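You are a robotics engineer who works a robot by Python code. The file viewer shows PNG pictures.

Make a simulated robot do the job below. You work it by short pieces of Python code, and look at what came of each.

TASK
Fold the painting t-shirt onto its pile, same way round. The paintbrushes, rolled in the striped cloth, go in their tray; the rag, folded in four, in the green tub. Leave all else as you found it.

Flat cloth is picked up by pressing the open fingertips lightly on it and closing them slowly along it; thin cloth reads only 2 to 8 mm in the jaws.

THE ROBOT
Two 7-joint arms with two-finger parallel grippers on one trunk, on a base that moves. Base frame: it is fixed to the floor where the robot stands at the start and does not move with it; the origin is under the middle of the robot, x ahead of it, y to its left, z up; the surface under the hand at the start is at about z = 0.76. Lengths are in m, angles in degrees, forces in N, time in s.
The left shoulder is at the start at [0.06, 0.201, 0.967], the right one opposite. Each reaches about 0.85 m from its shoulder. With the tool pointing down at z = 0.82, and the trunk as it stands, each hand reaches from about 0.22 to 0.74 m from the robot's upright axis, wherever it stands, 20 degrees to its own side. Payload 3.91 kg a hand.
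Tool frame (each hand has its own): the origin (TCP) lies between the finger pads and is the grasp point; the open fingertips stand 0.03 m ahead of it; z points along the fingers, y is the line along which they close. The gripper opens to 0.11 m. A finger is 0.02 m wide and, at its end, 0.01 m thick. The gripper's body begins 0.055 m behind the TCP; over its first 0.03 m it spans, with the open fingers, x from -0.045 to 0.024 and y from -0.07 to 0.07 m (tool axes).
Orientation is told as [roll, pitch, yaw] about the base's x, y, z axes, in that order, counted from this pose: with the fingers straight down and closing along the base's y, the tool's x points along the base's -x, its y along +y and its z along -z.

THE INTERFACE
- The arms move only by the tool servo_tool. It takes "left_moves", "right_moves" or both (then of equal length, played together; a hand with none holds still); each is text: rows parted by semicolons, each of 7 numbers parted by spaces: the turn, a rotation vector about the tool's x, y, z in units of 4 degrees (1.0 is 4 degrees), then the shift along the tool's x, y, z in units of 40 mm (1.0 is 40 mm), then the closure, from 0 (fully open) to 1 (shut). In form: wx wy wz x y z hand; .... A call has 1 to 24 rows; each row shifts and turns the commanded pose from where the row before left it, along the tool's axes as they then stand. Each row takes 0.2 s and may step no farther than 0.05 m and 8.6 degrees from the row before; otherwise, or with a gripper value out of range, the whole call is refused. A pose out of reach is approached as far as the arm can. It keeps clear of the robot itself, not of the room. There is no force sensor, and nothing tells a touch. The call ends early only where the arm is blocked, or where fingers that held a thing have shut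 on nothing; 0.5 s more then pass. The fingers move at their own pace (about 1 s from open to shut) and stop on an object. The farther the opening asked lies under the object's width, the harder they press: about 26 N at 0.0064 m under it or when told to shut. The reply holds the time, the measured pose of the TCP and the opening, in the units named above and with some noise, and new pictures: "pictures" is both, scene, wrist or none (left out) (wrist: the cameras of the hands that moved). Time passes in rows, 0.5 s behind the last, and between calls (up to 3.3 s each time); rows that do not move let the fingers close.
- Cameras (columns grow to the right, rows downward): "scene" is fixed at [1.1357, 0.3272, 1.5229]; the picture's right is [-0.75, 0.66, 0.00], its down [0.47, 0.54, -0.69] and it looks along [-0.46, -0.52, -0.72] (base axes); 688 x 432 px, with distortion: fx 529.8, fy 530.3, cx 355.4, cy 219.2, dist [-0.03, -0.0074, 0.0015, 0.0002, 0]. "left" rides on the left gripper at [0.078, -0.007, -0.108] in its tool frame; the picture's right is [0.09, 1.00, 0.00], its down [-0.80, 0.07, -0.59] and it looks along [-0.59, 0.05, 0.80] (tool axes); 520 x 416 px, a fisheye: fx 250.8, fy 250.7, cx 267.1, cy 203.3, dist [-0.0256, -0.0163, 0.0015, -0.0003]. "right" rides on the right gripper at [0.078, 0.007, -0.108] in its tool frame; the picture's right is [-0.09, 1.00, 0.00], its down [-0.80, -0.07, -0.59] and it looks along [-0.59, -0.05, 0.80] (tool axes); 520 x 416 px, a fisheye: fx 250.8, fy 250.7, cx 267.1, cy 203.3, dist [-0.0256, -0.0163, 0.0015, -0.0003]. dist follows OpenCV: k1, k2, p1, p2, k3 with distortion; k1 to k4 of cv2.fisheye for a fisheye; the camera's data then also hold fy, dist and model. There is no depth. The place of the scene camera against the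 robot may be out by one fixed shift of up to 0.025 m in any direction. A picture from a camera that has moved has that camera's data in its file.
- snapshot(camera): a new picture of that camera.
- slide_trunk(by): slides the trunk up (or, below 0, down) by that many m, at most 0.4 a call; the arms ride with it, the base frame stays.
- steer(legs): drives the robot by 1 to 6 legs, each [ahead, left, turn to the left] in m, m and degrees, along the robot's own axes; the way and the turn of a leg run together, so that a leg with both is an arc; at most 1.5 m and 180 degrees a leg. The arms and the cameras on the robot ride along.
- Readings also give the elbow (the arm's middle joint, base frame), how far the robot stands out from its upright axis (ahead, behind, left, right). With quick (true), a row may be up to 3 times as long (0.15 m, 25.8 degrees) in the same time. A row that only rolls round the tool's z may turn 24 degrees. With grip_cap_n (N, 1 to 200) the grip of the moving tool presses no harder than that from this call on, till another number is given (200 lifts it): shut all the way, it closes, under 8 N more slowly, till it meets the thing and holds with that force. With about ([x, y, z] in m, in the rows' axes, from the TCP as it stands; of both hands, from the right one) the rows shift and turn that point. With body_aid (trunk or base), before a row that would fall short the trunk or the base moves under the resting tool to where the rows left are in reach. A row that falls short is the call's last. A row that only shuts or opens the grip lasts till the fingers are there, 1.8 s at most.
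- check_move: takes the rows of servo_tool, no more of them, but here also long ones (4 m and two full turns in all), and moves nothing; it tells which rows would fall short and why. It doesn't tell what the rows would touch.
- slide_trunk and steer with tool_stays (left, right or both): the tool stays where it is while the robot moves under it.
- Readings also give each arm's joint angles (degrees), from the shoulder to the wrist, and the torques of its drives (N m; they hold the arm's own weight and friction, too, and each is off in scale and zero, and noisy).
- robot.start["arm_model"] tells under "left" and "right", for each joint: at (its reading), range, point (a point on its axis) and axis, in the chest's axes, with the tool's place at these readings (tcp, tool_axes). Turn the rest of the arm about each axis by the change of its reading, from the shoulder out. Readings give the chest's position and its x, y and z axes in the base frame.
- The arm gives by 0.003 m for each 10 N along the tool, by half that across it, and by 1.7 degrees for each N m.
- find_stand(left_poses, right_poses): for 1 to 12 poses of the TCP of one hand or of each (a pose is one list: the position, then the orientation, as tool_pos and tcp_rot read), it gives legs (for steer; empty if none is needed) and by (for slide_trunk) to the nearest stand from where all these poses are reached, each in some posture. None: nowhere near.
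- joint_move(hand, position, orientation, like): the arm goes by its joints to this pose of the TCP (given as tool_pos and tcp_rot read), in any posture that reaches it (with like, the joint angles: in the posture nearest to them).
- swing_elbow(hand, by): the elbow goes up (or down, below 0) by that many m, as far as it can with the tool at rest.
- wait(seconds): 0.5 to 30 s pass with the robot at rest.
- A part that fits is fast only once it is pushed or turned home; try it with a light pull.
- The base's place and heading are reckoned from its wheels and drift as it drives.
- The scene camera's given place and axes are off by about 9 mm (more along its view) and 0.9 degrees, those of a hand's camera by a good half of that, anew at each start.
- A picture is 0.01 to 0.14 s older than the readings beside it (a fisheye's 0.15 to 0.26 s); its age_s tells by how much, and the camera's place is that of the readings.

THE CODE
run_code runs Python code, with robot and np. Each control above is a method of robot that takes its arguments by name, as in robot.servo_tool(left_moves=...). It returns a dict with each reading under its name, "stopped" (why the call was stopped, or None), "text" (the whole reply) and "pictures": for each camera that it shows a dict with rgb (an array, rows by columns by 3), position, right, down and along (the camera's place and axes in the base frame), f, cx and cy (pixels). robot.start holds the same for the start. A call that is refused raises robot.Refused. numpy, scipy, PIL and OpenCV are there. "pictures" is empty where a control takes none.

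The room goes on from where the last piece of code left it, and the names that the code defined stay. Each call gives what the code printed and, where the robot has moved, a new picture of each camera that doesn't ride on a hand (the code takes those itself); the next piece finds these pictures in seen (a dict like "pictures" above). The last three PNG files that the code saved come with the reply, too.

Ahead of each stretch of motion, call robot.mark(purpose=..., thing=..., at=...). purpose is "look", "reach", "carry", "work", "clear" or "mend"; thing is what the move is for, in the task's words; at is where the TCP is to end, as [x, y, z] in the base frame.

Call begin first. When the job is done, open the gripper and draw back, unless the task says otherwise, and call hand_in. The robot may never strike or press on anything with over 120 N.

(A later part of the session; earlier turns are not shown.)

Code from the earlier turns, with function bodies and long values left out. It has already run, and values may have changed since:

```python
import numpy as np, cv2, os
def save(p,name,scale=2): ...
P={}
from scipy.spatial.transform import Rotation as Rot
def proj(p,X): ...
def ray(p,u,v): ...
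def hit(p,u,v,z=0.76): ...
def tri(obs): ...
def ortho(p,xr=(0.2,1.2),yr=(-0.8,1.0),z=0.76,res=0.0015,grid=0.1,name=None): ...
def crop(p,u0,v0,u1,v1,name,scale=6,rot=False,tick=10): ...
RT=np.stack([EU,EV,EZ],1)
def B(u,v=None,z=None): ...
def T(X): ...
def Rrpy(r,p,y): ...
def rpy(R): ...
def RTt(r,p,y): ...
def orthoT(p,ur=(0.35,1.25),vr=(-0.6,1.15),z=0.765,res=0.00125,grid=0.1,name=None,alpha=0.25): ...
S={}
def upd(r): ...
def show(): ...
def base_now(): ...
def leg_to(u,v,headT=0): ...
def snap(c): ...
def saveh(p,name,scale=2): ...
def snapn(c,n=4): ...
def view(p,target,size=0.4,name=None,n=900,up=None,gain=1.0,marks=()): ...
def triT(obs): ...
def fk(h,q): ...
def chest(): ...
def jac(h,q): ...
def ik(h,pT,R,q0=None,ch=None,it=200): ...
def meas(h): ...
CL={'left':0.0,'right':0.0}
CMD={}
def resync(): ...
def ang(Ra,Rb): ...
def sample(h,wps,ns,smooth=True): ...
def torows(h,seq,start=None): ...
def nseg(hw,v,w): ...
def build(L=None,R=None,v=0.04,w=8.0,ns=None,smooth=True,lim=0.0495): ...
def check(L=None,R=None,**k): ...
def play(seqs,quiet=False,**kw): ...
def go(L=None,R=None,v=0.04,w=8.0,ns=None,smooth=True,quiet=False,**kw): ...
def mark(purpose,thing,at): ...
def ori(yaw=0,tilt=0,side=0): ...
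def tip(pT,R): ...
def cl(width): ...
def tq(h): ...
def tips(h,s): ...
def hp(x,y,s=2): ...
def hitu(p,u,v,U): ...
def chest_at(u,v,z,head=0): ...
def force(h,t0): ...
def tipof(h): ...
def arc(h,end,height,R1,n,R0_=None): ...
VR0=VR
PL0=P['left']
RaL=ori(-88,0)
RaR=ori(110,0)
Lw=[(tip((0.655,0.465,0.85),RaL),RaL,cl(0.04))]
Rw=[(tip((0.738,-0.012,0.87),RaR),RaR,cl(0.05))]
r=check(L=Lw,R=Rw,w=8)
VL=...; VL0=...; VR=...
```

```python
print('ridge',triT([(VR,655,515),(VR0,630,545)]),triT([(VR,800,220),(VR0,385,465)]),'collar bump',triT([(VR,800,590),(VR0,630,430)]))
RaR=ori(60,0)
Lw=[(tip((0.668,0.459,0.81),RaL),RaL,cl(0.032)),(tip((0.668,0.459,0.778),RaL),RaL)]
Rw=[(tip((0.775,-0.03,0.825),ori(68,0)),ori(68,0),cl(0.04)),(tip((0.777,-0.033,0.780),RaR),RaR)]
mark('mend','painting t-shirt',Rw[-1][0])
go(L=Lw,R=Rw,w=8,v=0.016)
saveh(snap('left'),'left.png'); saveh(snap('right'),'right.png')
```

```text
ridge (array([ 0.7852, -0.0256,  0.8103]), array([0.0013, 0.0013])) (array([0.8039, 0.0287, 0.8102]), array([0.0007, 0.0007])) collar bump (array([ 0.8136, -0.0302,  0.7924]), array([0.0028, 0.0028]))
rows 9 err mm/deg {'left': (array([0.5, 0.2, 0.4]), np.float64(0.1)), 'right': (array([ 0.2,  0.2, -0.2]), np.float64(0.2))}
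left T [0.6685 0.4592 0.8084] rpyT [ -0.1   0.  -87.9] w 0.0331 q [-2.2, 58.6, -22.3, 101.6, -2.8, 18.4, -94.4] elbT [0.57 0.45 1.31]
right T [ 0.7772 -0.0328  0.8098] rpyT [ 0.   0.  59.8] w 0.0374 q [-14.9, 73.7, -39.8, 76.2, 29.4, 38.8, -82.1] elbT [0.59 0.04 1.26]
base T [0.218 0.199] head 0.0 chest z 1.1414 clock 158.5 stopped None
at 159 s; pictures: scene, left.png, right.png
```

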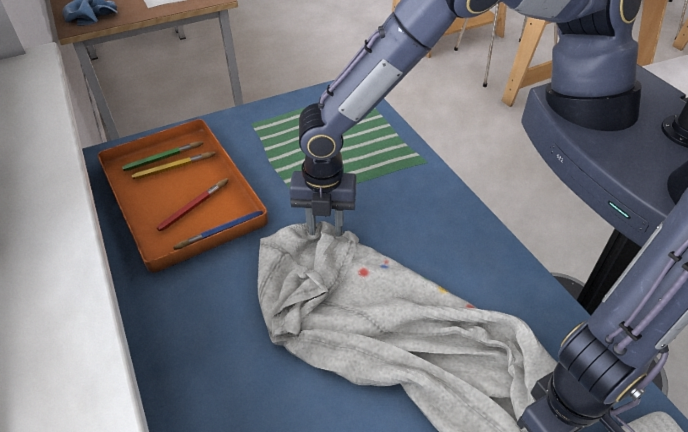

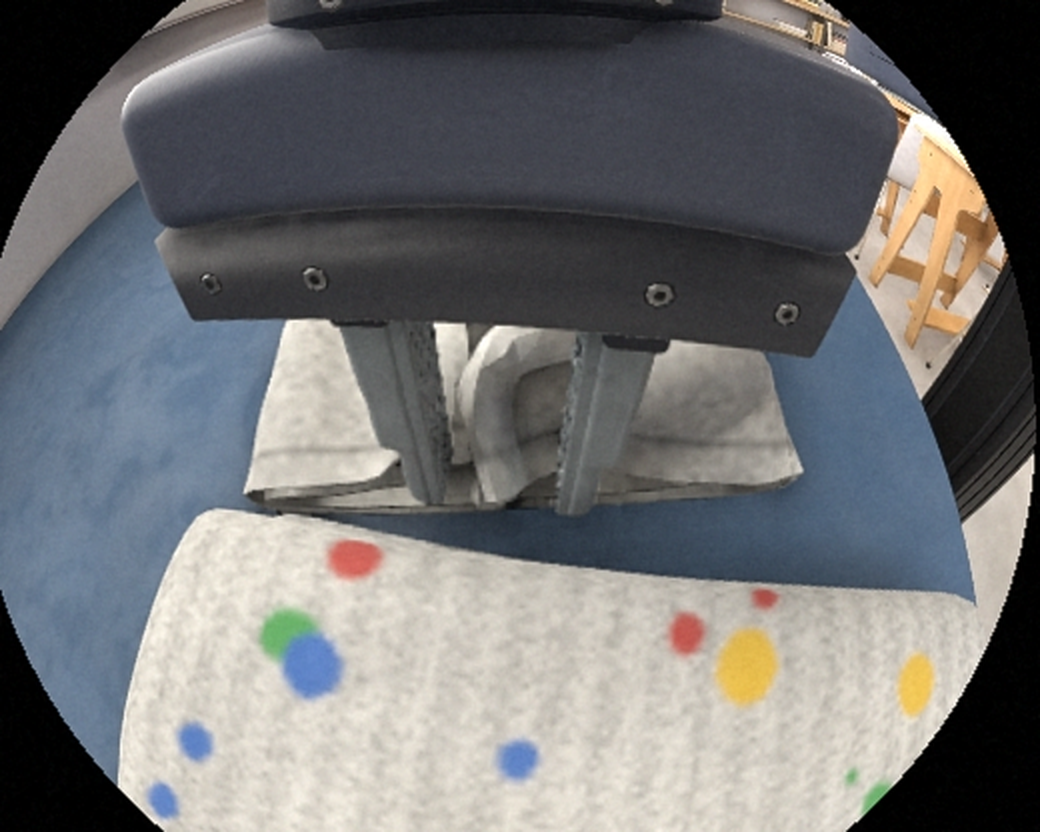

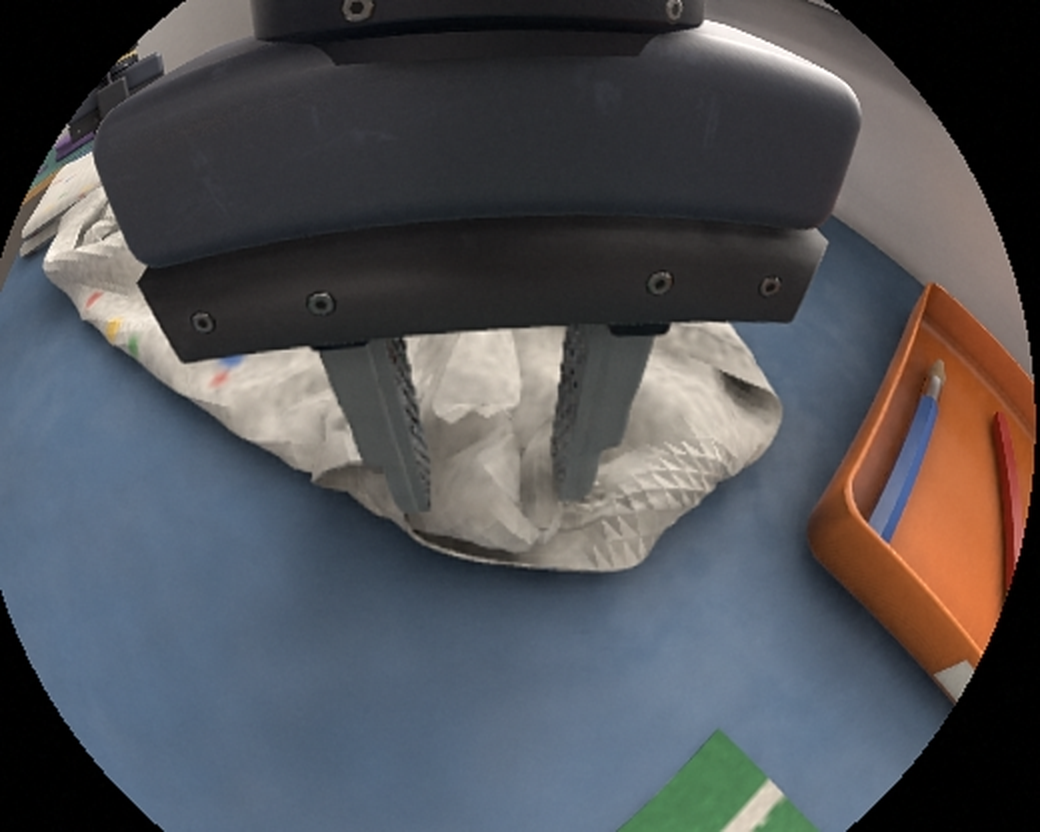

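```python
go(L=[(CMD['left'][0]+[0.001,-0.004,0],None,cl(0.024)),(None,None,1.0)],R=[(CMD['right'][0]+[0.001,0.004,0.006],None,cl(0.028)),(None,None,1.0)],ns=[2,1],quiet=True)
print(S['left_width'],S['right_width'])
if min(S['left_width'],S['right_width'])>0.0012:
    Lw=[(tip((0.645,0.45,0.89),RaL),RaL)]
    Rw=[(tip((0.715,-0.02,0.93),ori(80,0)),ori(80,0))]
    mark('mend','painting t-shirt',Rw[-1][0])
    go(L=Lw,R=Rw,v=0.028)
saveh(snap('left'),'left.png'); saveh(snap('right'),'right.png'); save(snap('scene'),'scene.png')
```

```text
0.003 0.0024
rows 6 err mm/deg {'left': (array([ 0.2, -0.3,  0.1]), np.float64(0.2)), 'right': (array([-0.3, -0.6,  0.2]), np.float64(0.2))}
left T [0.6452 0.4497 0.9201] rpyT [ -0.2   0.  -87.9] w 0.003 q [-13.7, 40.9, -28.4, 111.2, -3.5, 28.8, -92.9] elbT [0.49 0.44 1.4 ]
right T [ 0.7147 -0.0206  0.9602] rpyT [ 0.   0.  79.8] w 0.0024 q [-29.2, 49.5, -44.4, 96.3, 17.8, 43.8, -95.7] elbT [0.5  0.04 1.39]
base T [0.218 0.199] head 0.0 chest z 1.142 clock 161.5 stopped None
at 162 s; pictures: scene, left.png, right.png, scene.png
```

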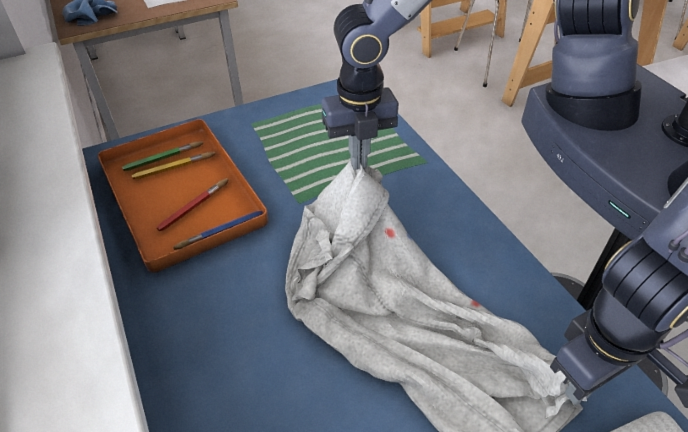

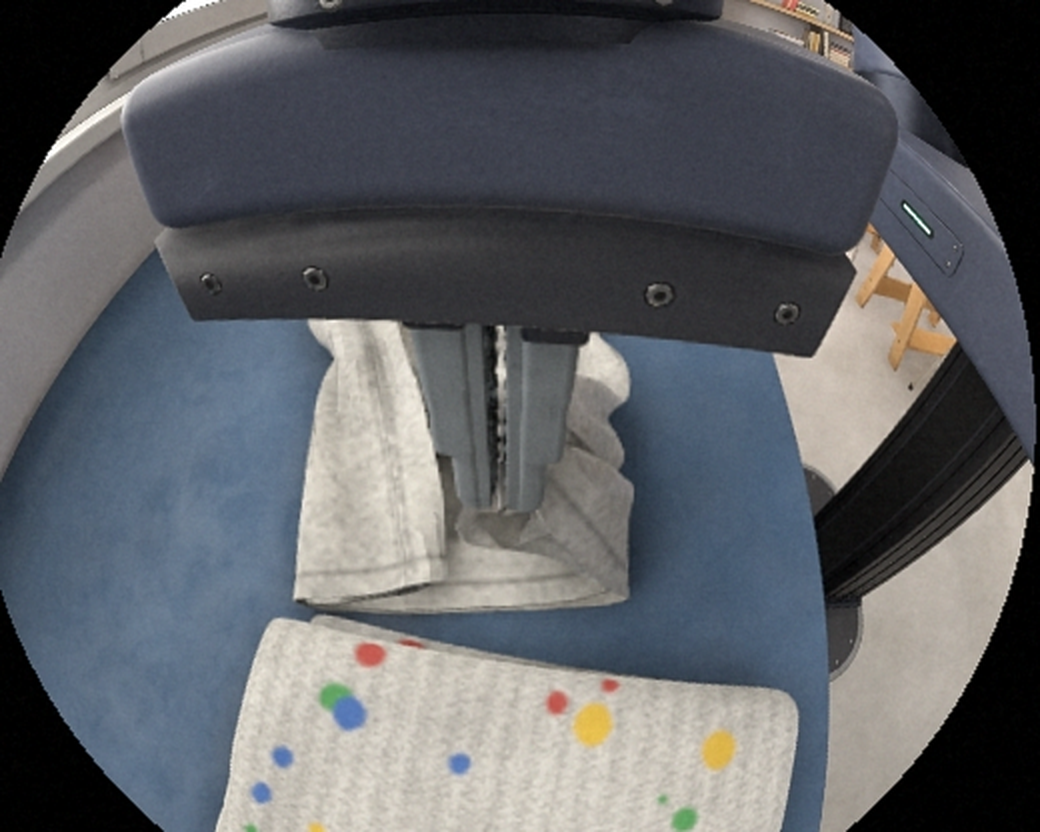

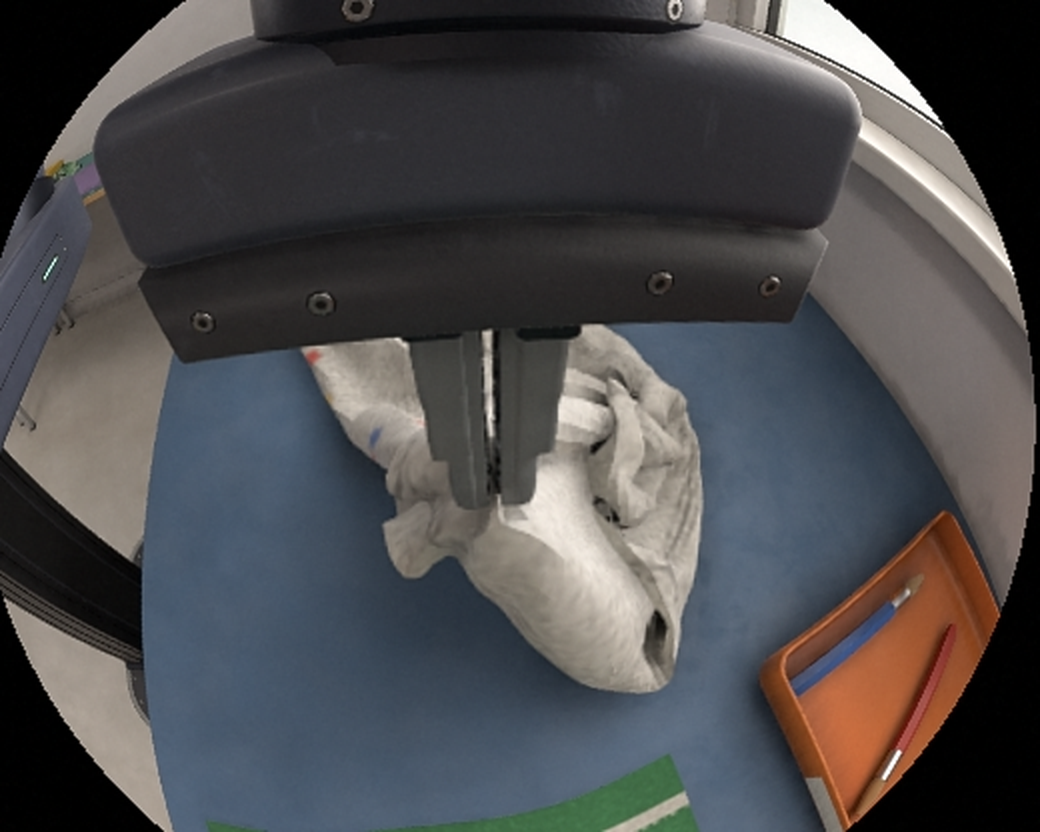

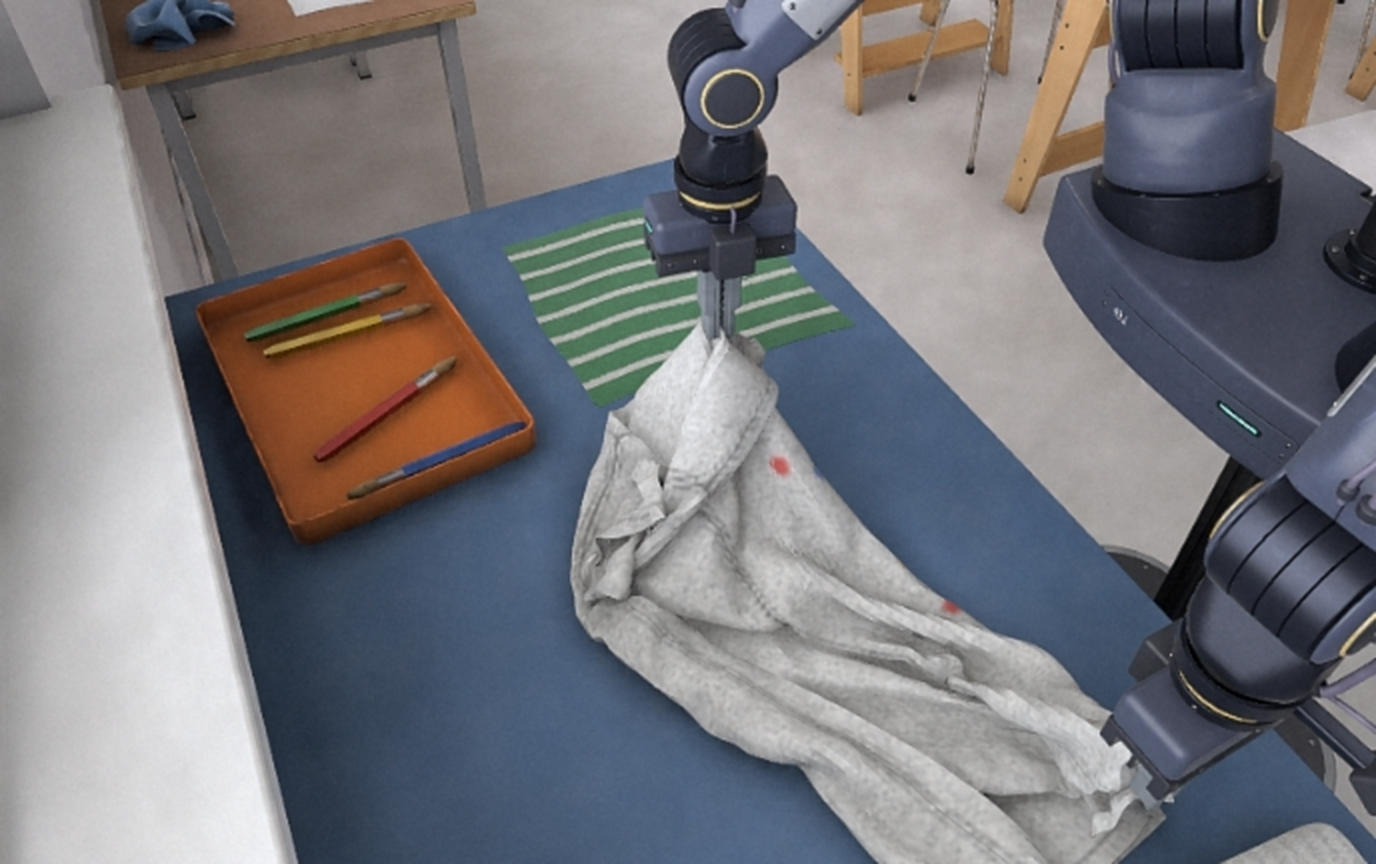

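```python
def oril(yaw,lean,tilt=0):
    return RT@Rot.from_euler('y',-lean,degrees=True).as_matrix()@RT.T@ori(yaw,tilt)
Lw=[(tip((0.70,0.445,1.12),oril(-88,25)),oril(-88,25)),(tip((0.78,0.44,1.37),oril(-88,55)),oril(-88,55))]
Rw=[(tip((0.73,-0.025,1.17),oril(85,25)),oril(85,25)),(tip((0.78,-0.03,1.42),oril(88,55)),oril(88,55))]
r=check(L=Lw,R=Rw,v=0.036)
if 'every row' in r['text']:
    mark('mend','painting t-shirt',Rw[-1][0])
    go(L=Lw,R=Rw,v=0.036)
    saveh(snap('left'),'left.png'); saveh(snap('right'),'right.png'); save(snap('scene'),'scene.png')
```

```text
rows [7, 7] | every row is in reach
rows 14 err mm/deg {'left': (array([ 0.7, -1.5,  0.1]), np.float64(0.2)), 'right': (array([-0.2, -0.3, -0.5]), np.float64(0.1))}
left T [0.7561 0.4385 1.3873] rpyT [ 55.1  -1.5 -89. ] w 0.003 q [-47.0, 1.4, -32.1, 85.7, -34.1, 44.6, -69.6] elbT [0.28 0.51 1.46]
right T [ 0.7552 -0.0303  1.4367] rpyT [-55.1  -1.6  88.9] w 0.0024 q [-84.4, 10.3, -76.0, 75.5, -16.4, 49.9, -80.7] elbT [ 0.28 -0.06  1.48]
base T [0.218 0.199] head 0.0 chest z 1.1419 clock 165.7 stopped None
at 168 s; pictures: scene, left.png, right.png, scene.png
```

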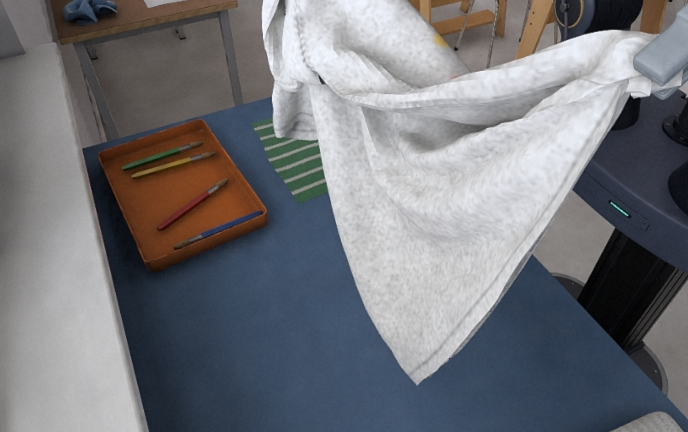

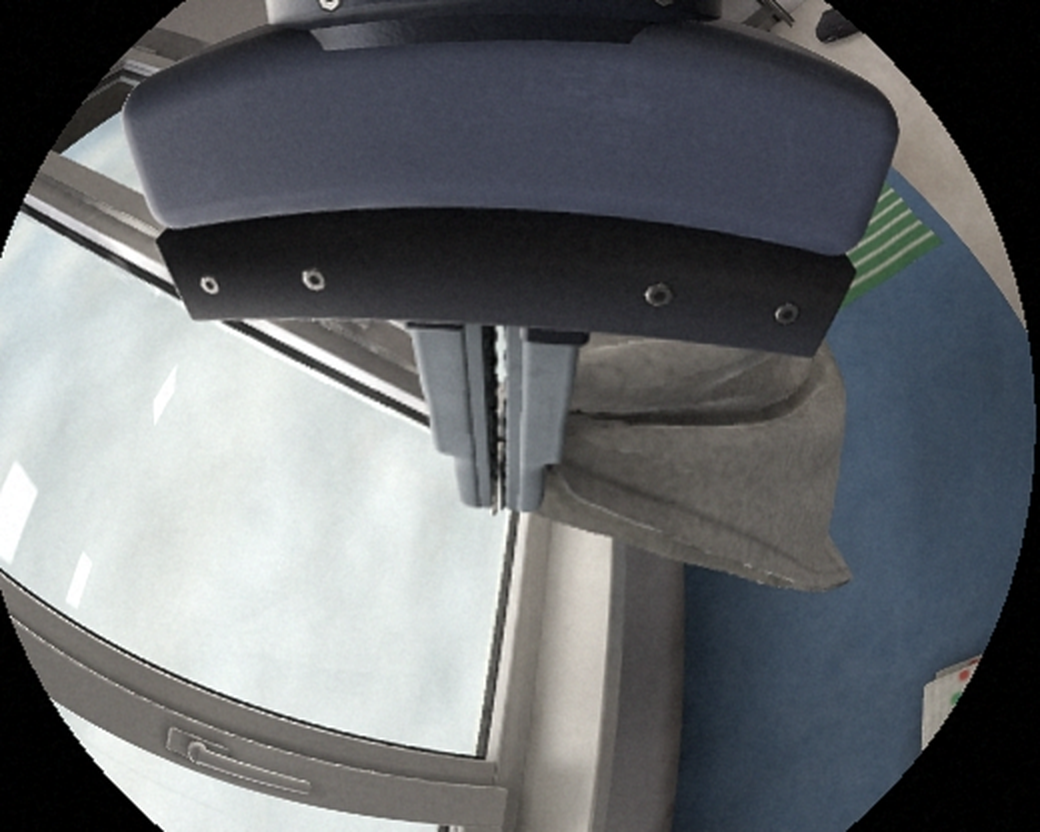

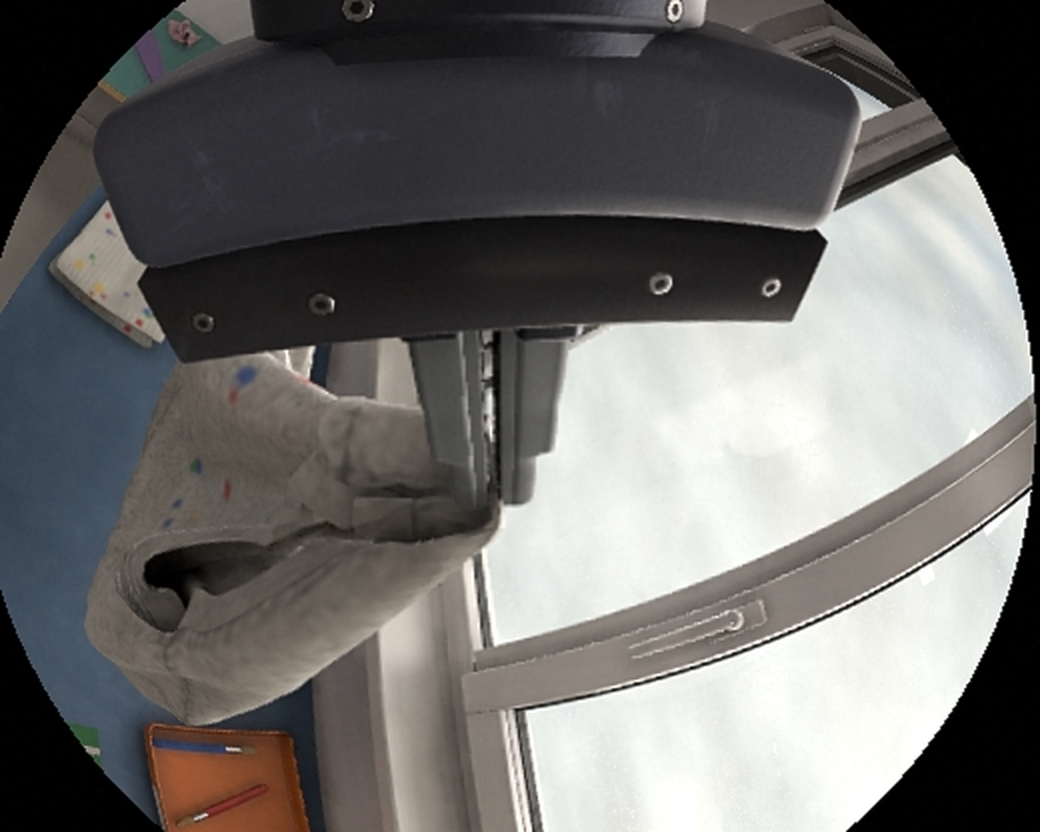

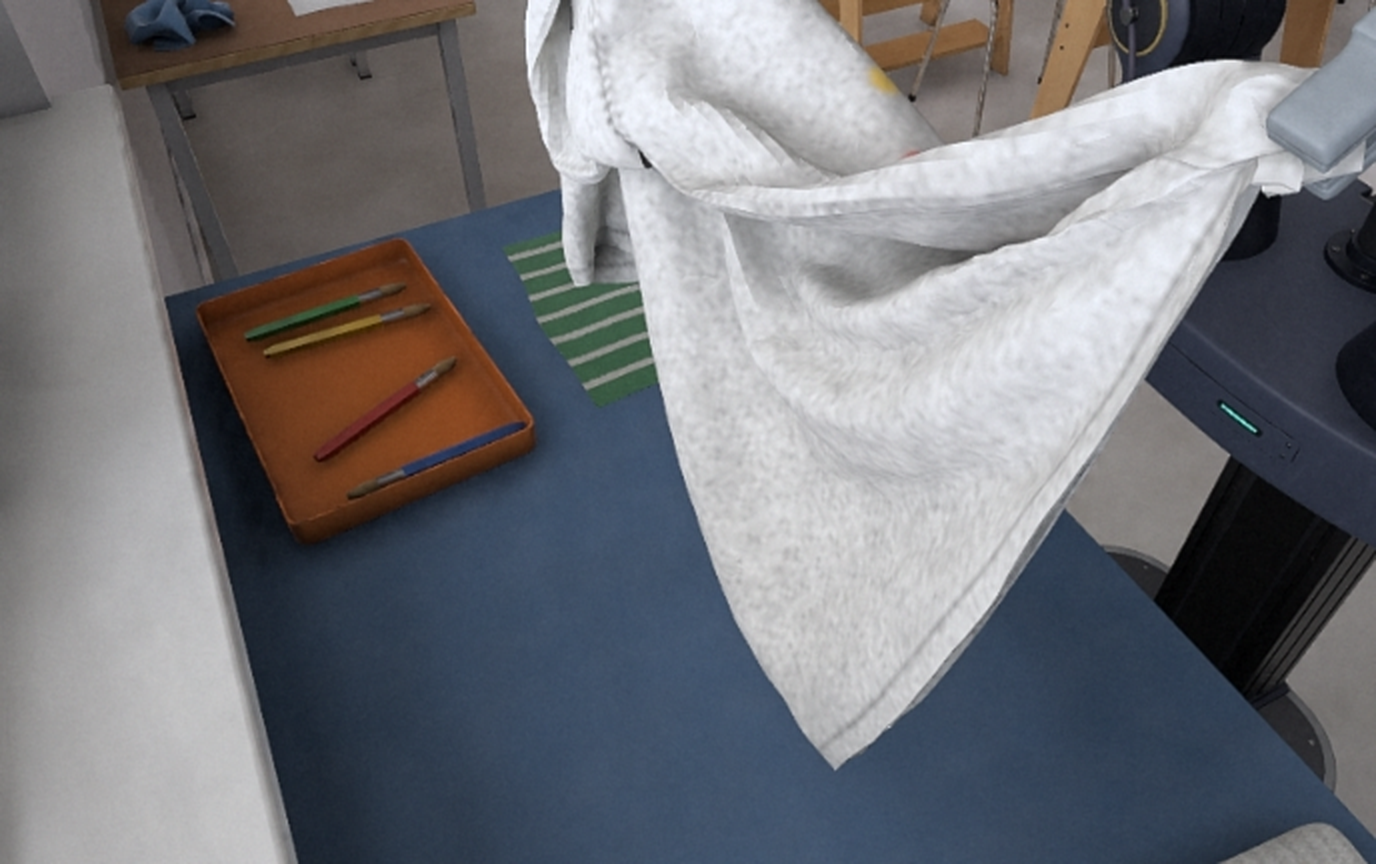

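```python
for c in P: snapn(c,3)
p=dict(P['scene']); p['rgb']=np.clip((p['rgb'].astype(float)-150)*2.0+120,0,255).astype(np.uint8)
crop(p,240,0,440,160,'a.png',6,tick=20)
VR=view(P['right'],(0.78,0.03,1.26),0.35,'b.png',up=(0,0,1),n=1000,gain=2.0)
VL=view(P['left'],(0.78,0.2,1.2),0.5,'c.png',up=(0,0,1),n=900,gain=2.0)
```

```text
at 169 s; pictures: a.png, b.png, c.png
```

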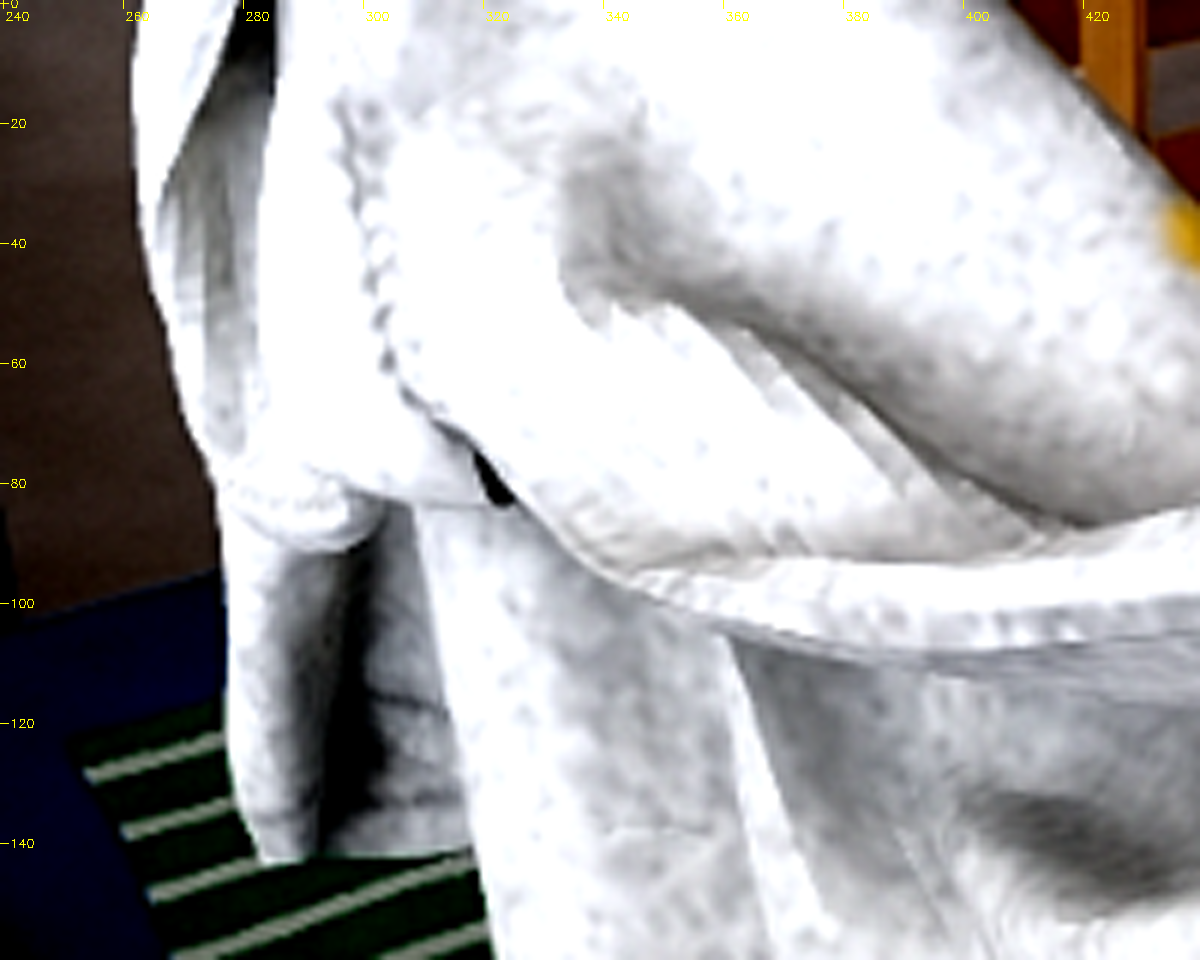

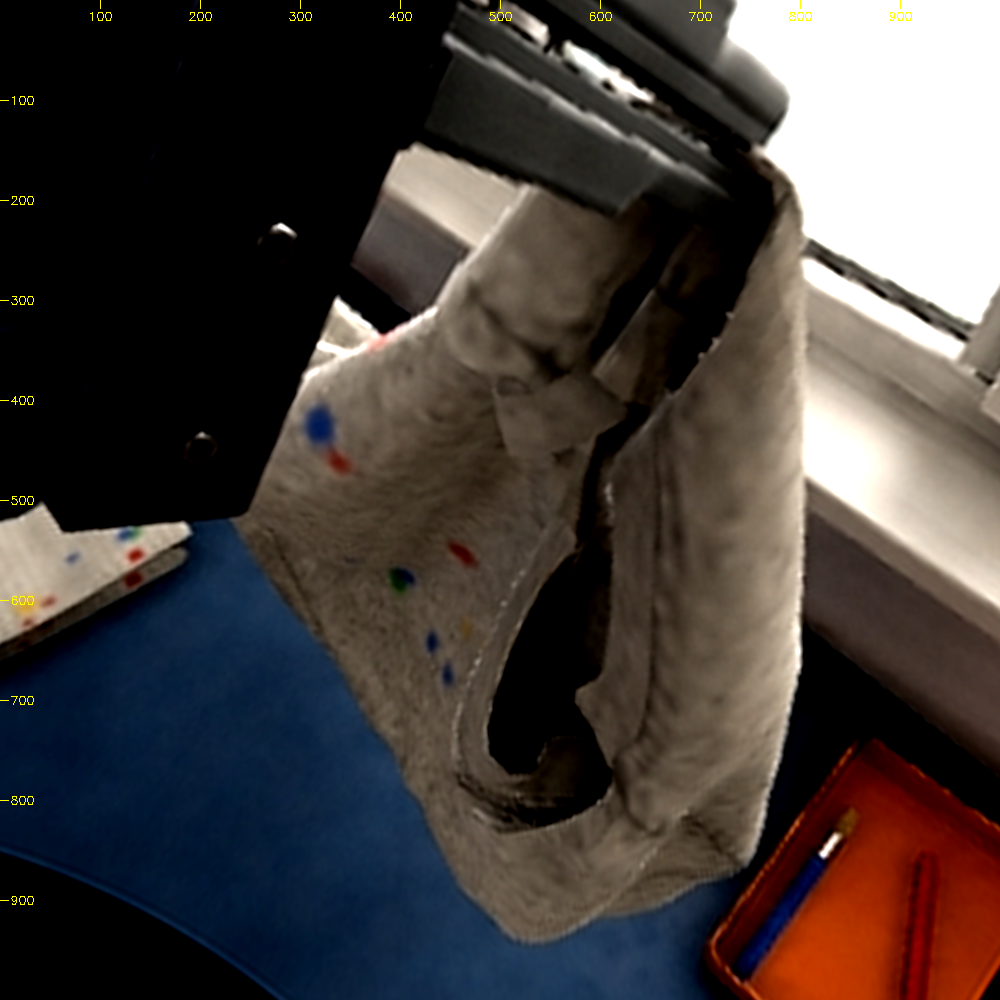

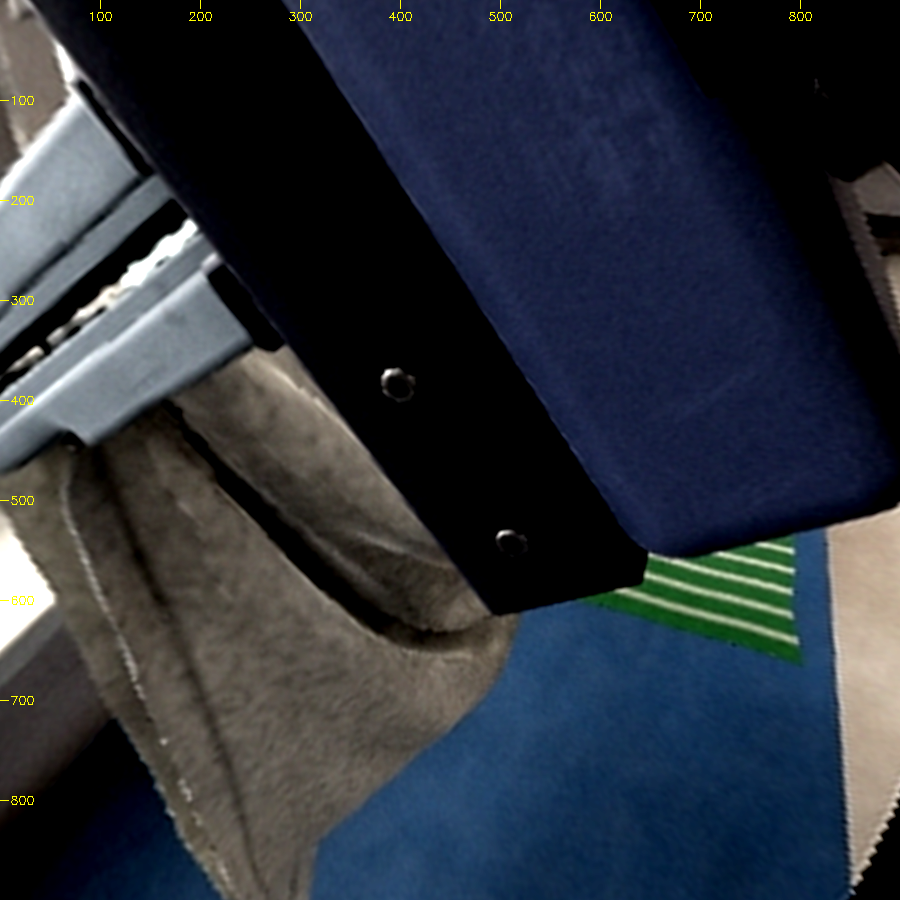

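```python
def shake(dzs,hands=('left','right'),axis=(0,0,1)):
    seqs={}
    for h in hands:
        p,R=CMD[h]; seqs[h]=[(p+dz*np.array(axis,float),R,CL[h]) for dz in dzs]
    return seqs
seqs=shake([0.04,0.075,0.075,-0.07,0.075,0.075,-0.07,0.075,0.075,0.035,0.0])
print(robot.check_move(**{h+'_moves':torows(h,s) for h,s in seqs.items()})['text'][:300])
mark('mend','painting t-shirt',CMD['right'][0])
play(seqs,quick=True)
save(snap('scene'),'scene.png'); saveh(snap('right'),'right.png')
```

```text
every row is in reach
rows 11 err mm/deg {'left': (array([ 1. , -1.8,  0.6]), np.float64(0.2)), 'right': (array([-0.9,  0.2,  0.2]), np.float64(0.2))}
left T [0.7564 0.4382 1.3878] rpyT [ 55.1  -1.5 -89. ] w 0.003 q [-50.7, 1.5, -35.8, 85.5, -33.8, 44.7, -69.8] elbT [0.29 0.51 1.46]
right T [ 0.7546 -0.0298  1.4374] rpyT [-55.1  -1.6  89. ] w 0.0024 q [-85.0, 10.5, -76.8, 75.4, -16.1, 50.0, -80.9] elbT [ 0.28 -0.06  1.48]
base T [0.218 0.199] head 0.0 chest z 1.1416 clock 173.5 stopped None
at 175 s; pictures: scene, scene.png, right.png
```

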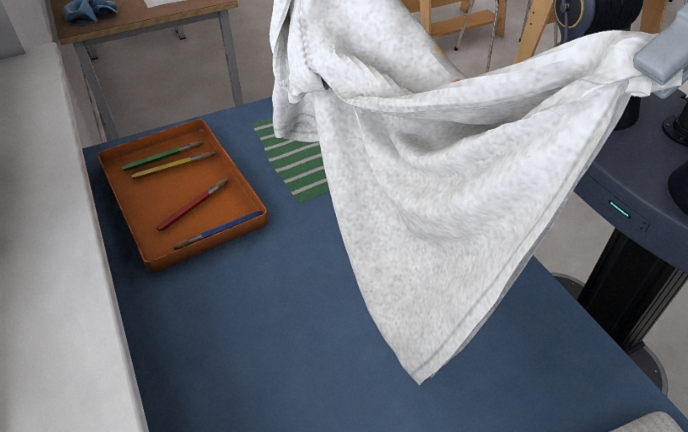

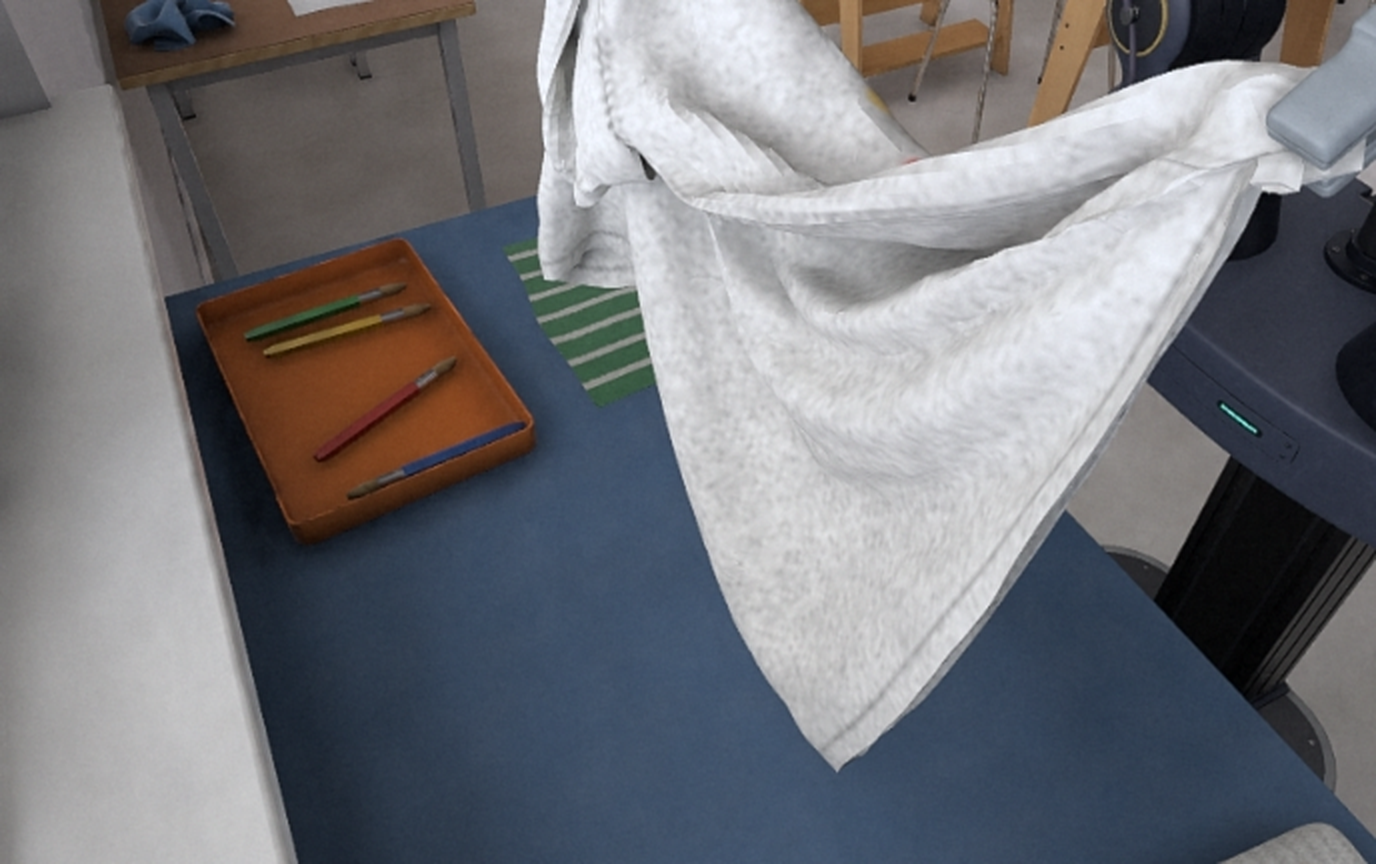

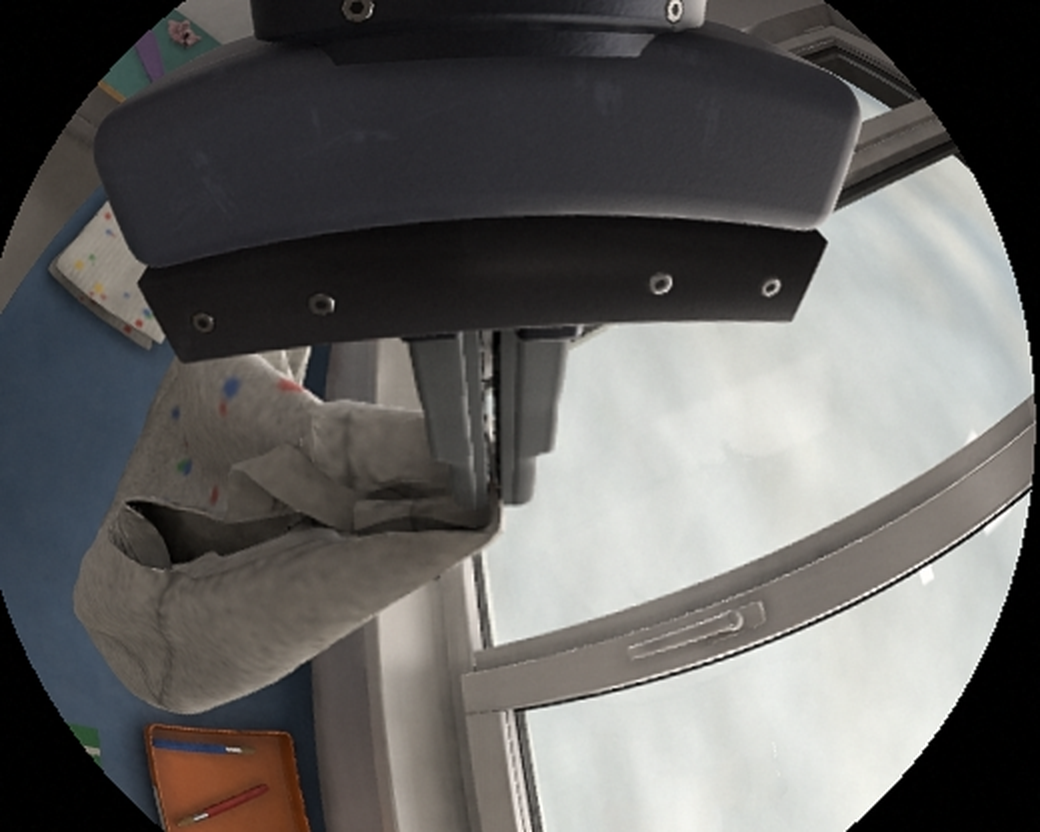

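```python
print([hitu(P['scene'],418,385,U) for U in (0.76,0.79,0.82)]); print([hitu(P['scene'],295,141,U) for U in (0.76,0.79,0.82,0.85)])
def wl(p,lean): R=oril(-88,lean); return (tip(p,R),R)
def wr(p,lean): R=oril(88,lean); return (tip(p,R),R)
Lw=[wl((0.93,0.445,1.30),58),wl((0.965,0.45,1.20),55),wl((0.80,0.45,1.03),35),wl((0.64,0.45,0.875),12),wl((0.535,0.45,0.778),0)]
Rw=[wr((0.93,-0.035,1.31),58),wr((0.965,-0.04,1.18),55),wr((0.83,-0.045,1.03),38),wr((0.69,-0.05,0.91),18),wr((0.585,-0.055,0.83),0)]
r=check(L=Lw,R=Rw,v=0.04)
if 'every row' in r['text']:
    mark('mend','painting t-shirt',Lw[-1][0])
    go(L=Lw,R=Rw,v=0.04)
    snapn('scene',2); orthoT(P['scene'],ur=(0.40,1.15),vr=(-0.25,0.65),res=0.0007,z=0.772,name='a.png',grid=0.05,alpha=0.15); saveh(snap('left'),'left.png'); saveh(snap('right'),'right.png')
```

```text
[array([0.76 , 0.296, 0.753]), array([0.79 , 0.331, 0.842]), array([0.82 , 0.365, 0.93 ])]
[array([ 0.76 , -0.172,  0.904]), array([ 0.79 , -0.084,  0.975]), array([0.82 , 0.004, 1.046]), array([0.85 , 0.093, 1.118])]
rows [5, 4, 6, 6, 4] | every row is in reach
rows 25 err mm/deg {'left': (array([1.3, 0.6, 0.2]), np.float64(0.2)), 'right': (array([-0.2, -1. , -0.2]), np.float64(0.1))}
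left T [0.5363 0.4506 0.8082] rpyT [  0.1   0.1 -88.1] w 0.003 q [-3.0, 55.9, -25.2, 127.3, -10.6, -4.9, -88.5] elbT [0.56 0.45 1.32]
right T [ 0.5848 -0.056   0.8598] rpyT [-0.1  0.  88. ] w 0.0024 q [-12.7, 48.5, -31.6, 121.8, 17.5, 11.4, -114.0] elbT [ 0.53 -0.03  1.37]
base T [0.218 0.199] head 0.0 chest z 1.1419 clock 183.7 stopped None
at 184 s; pictures: scene, a.png, left.png, right.png
```

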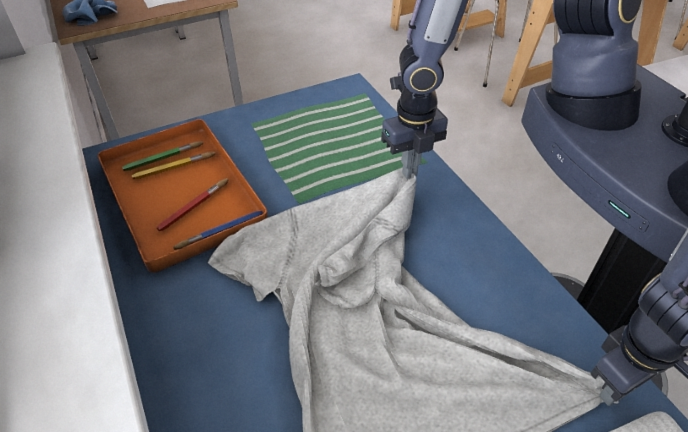

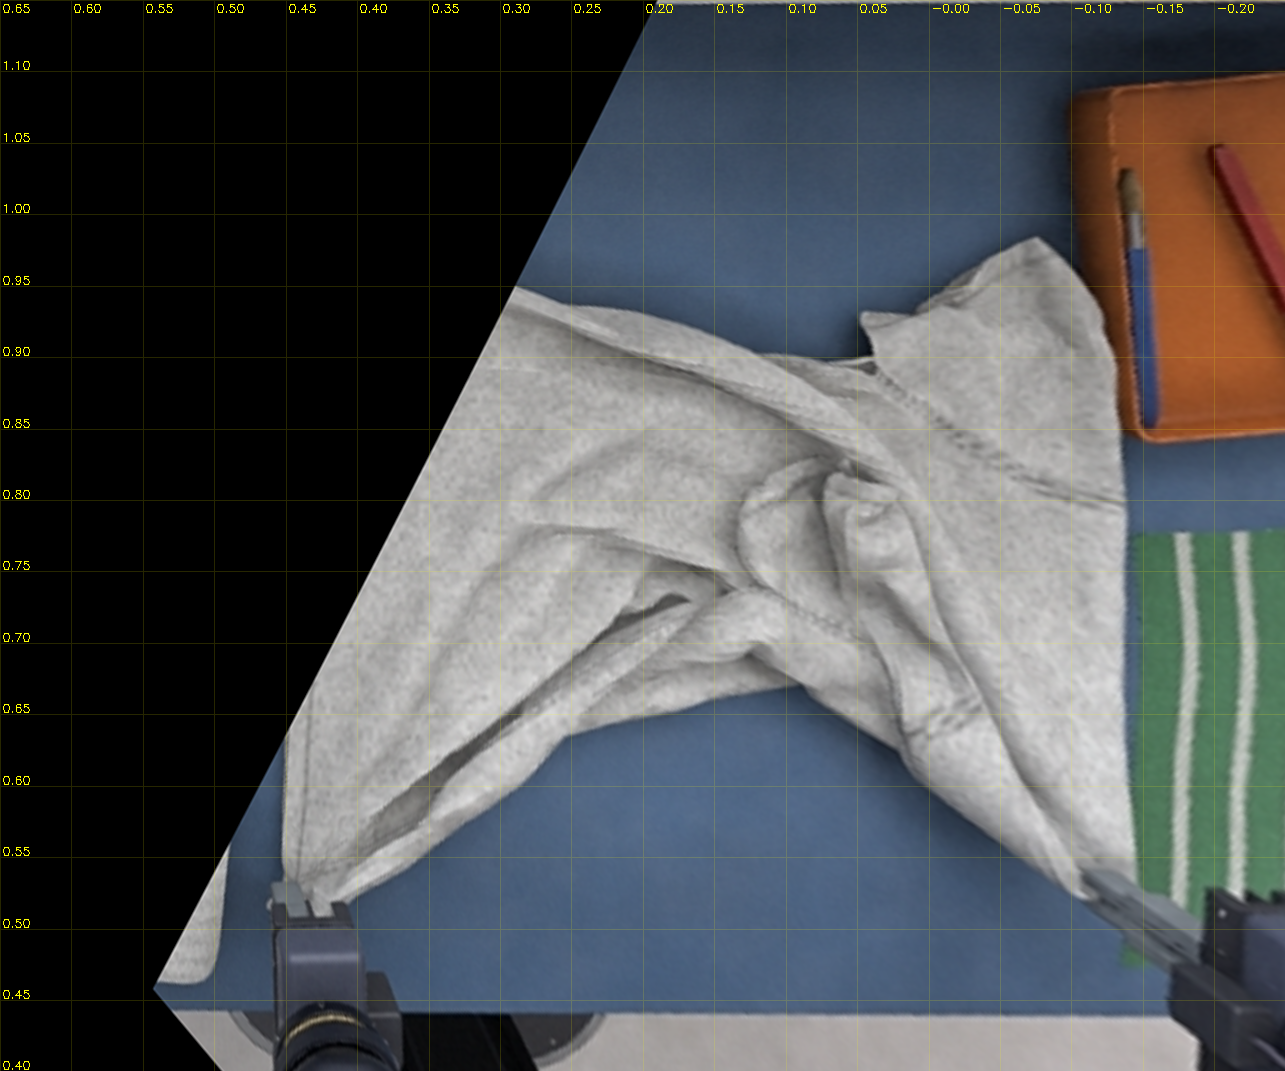

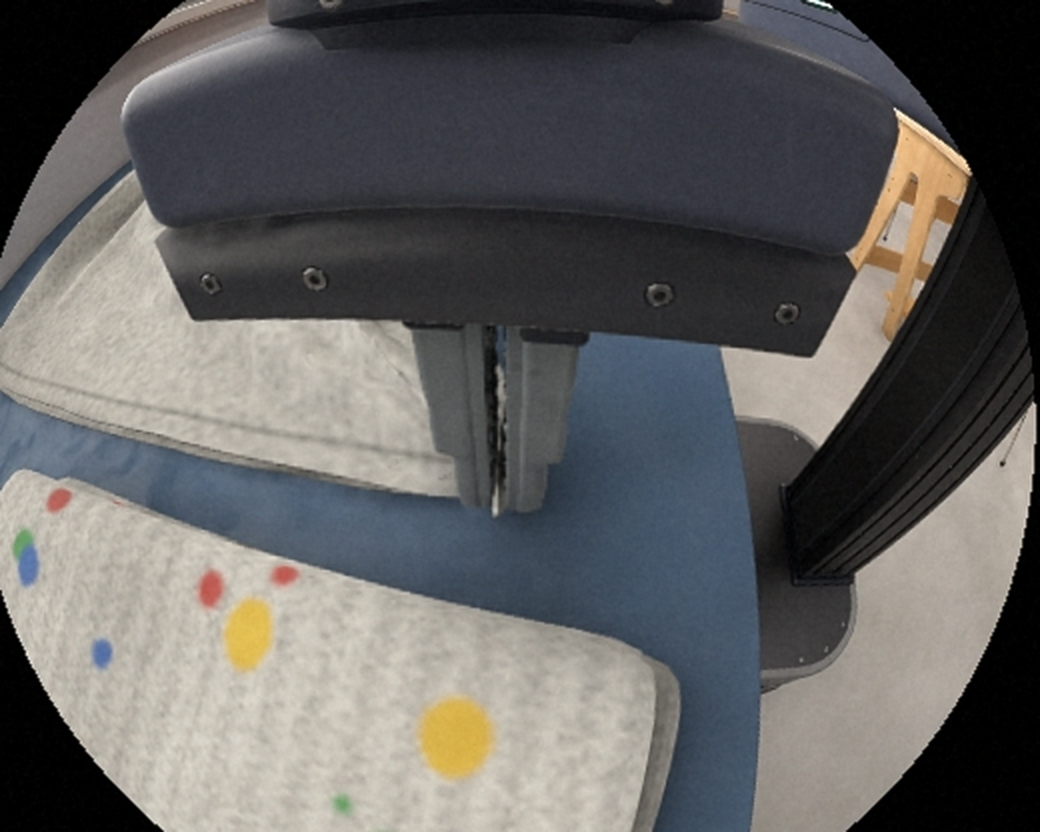

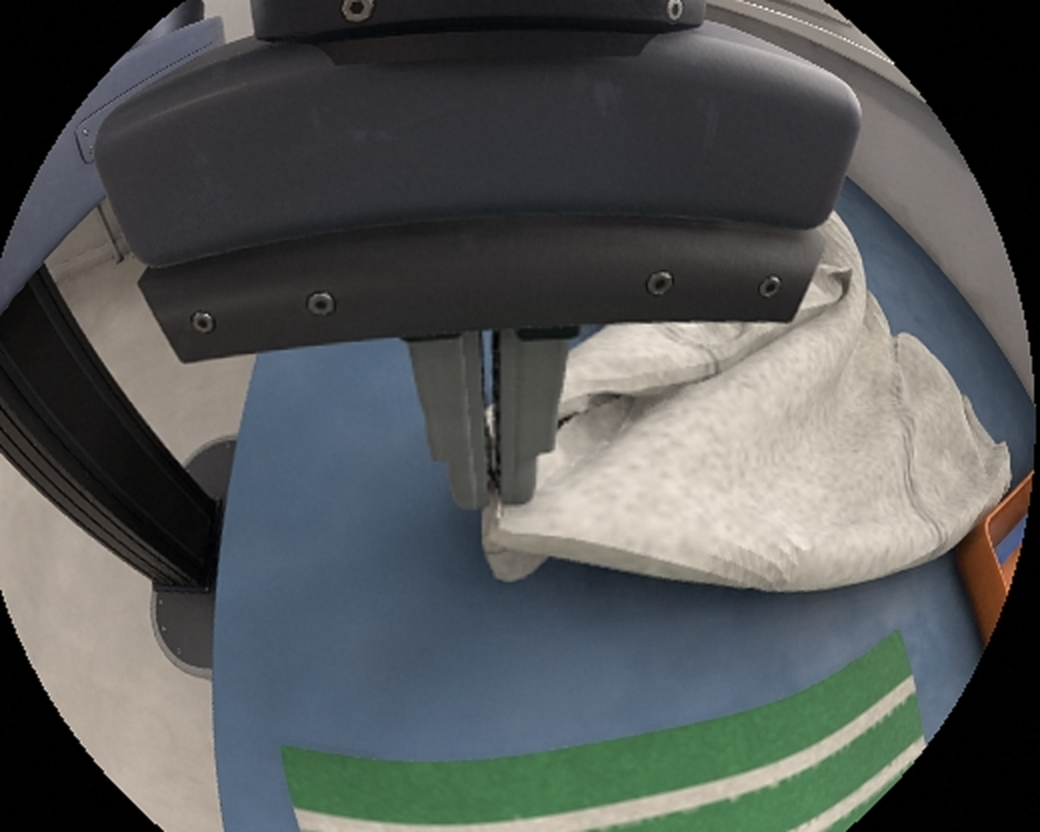

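```python
pl=CMD['left'][0]
Lw=[(None,None,cl(0.03)),(pl+[-0.005,0,0.05],None,cl(0.035)),((0.62,0.40,0.95),ori(-80,8),cl(0.04)),((0.74,0.33,0.99),ori(-70,20),cl(0.045))]
Rw=[wr((0.57,-0.055,0.783),0)+(1.0,),(None,None,cl(0.03)),wr((0.575,-0.05,0.86),0)+(cl(0.04),),((0.64,0.06,0.99),ori(65,15),cl(0.045))]
mark('mend','painting t-shirt',(0.78,0.04,0.83))
go(L=Lw,R=Rw,ns=[2,2,None,None],quiet=True)
upd(robot.steer(legs=[leg_to(0.255,0.09)])); resync(); show()
for c in P: snapn(c,2)
PLa,PRa=P['left'],P['right']
VLa=view(PLa,(0.82,0.05,0.78),0.3,'a.png',up=(0,0,1),n=1000,gain=1.5)
VRa=view(PRa,(0.82,0.05,0.78),0.3,'b.png',up=(0,0,1),n=1000,gain=1.5)
orthoT(P['scene'],ur=(0.45,1.05),vr=(-0.2,0.5),res=0.0006,z=0.772,name='c.png',grid=0.05,alpha=0.15);
```

```text
left T [0.7783 0.2214 0.99  ] rpyT [ -0.1 -20.  -69.8] w 0.0453 q [-13.3, 40.7, -15.8, 95.4, 14.2, 39.0, -79.9] elbT [0.53 0.33 1.4 ]
right T [ 0.6775 -0.0494  0.9897] rpyT [  0.  -15.   65.1] w 0.0446 q [-37.8, 35.2, -40.7, 117.1, 29.9, 32.0, -87.5] elbT [ 0.47 -0.1   1.44]
base T [0.255 0.091] head 0.0 chest z 1.1415 clock 188.5 stopped None
at 189 s; pictures: scene, a.png, b.png, c.png
```

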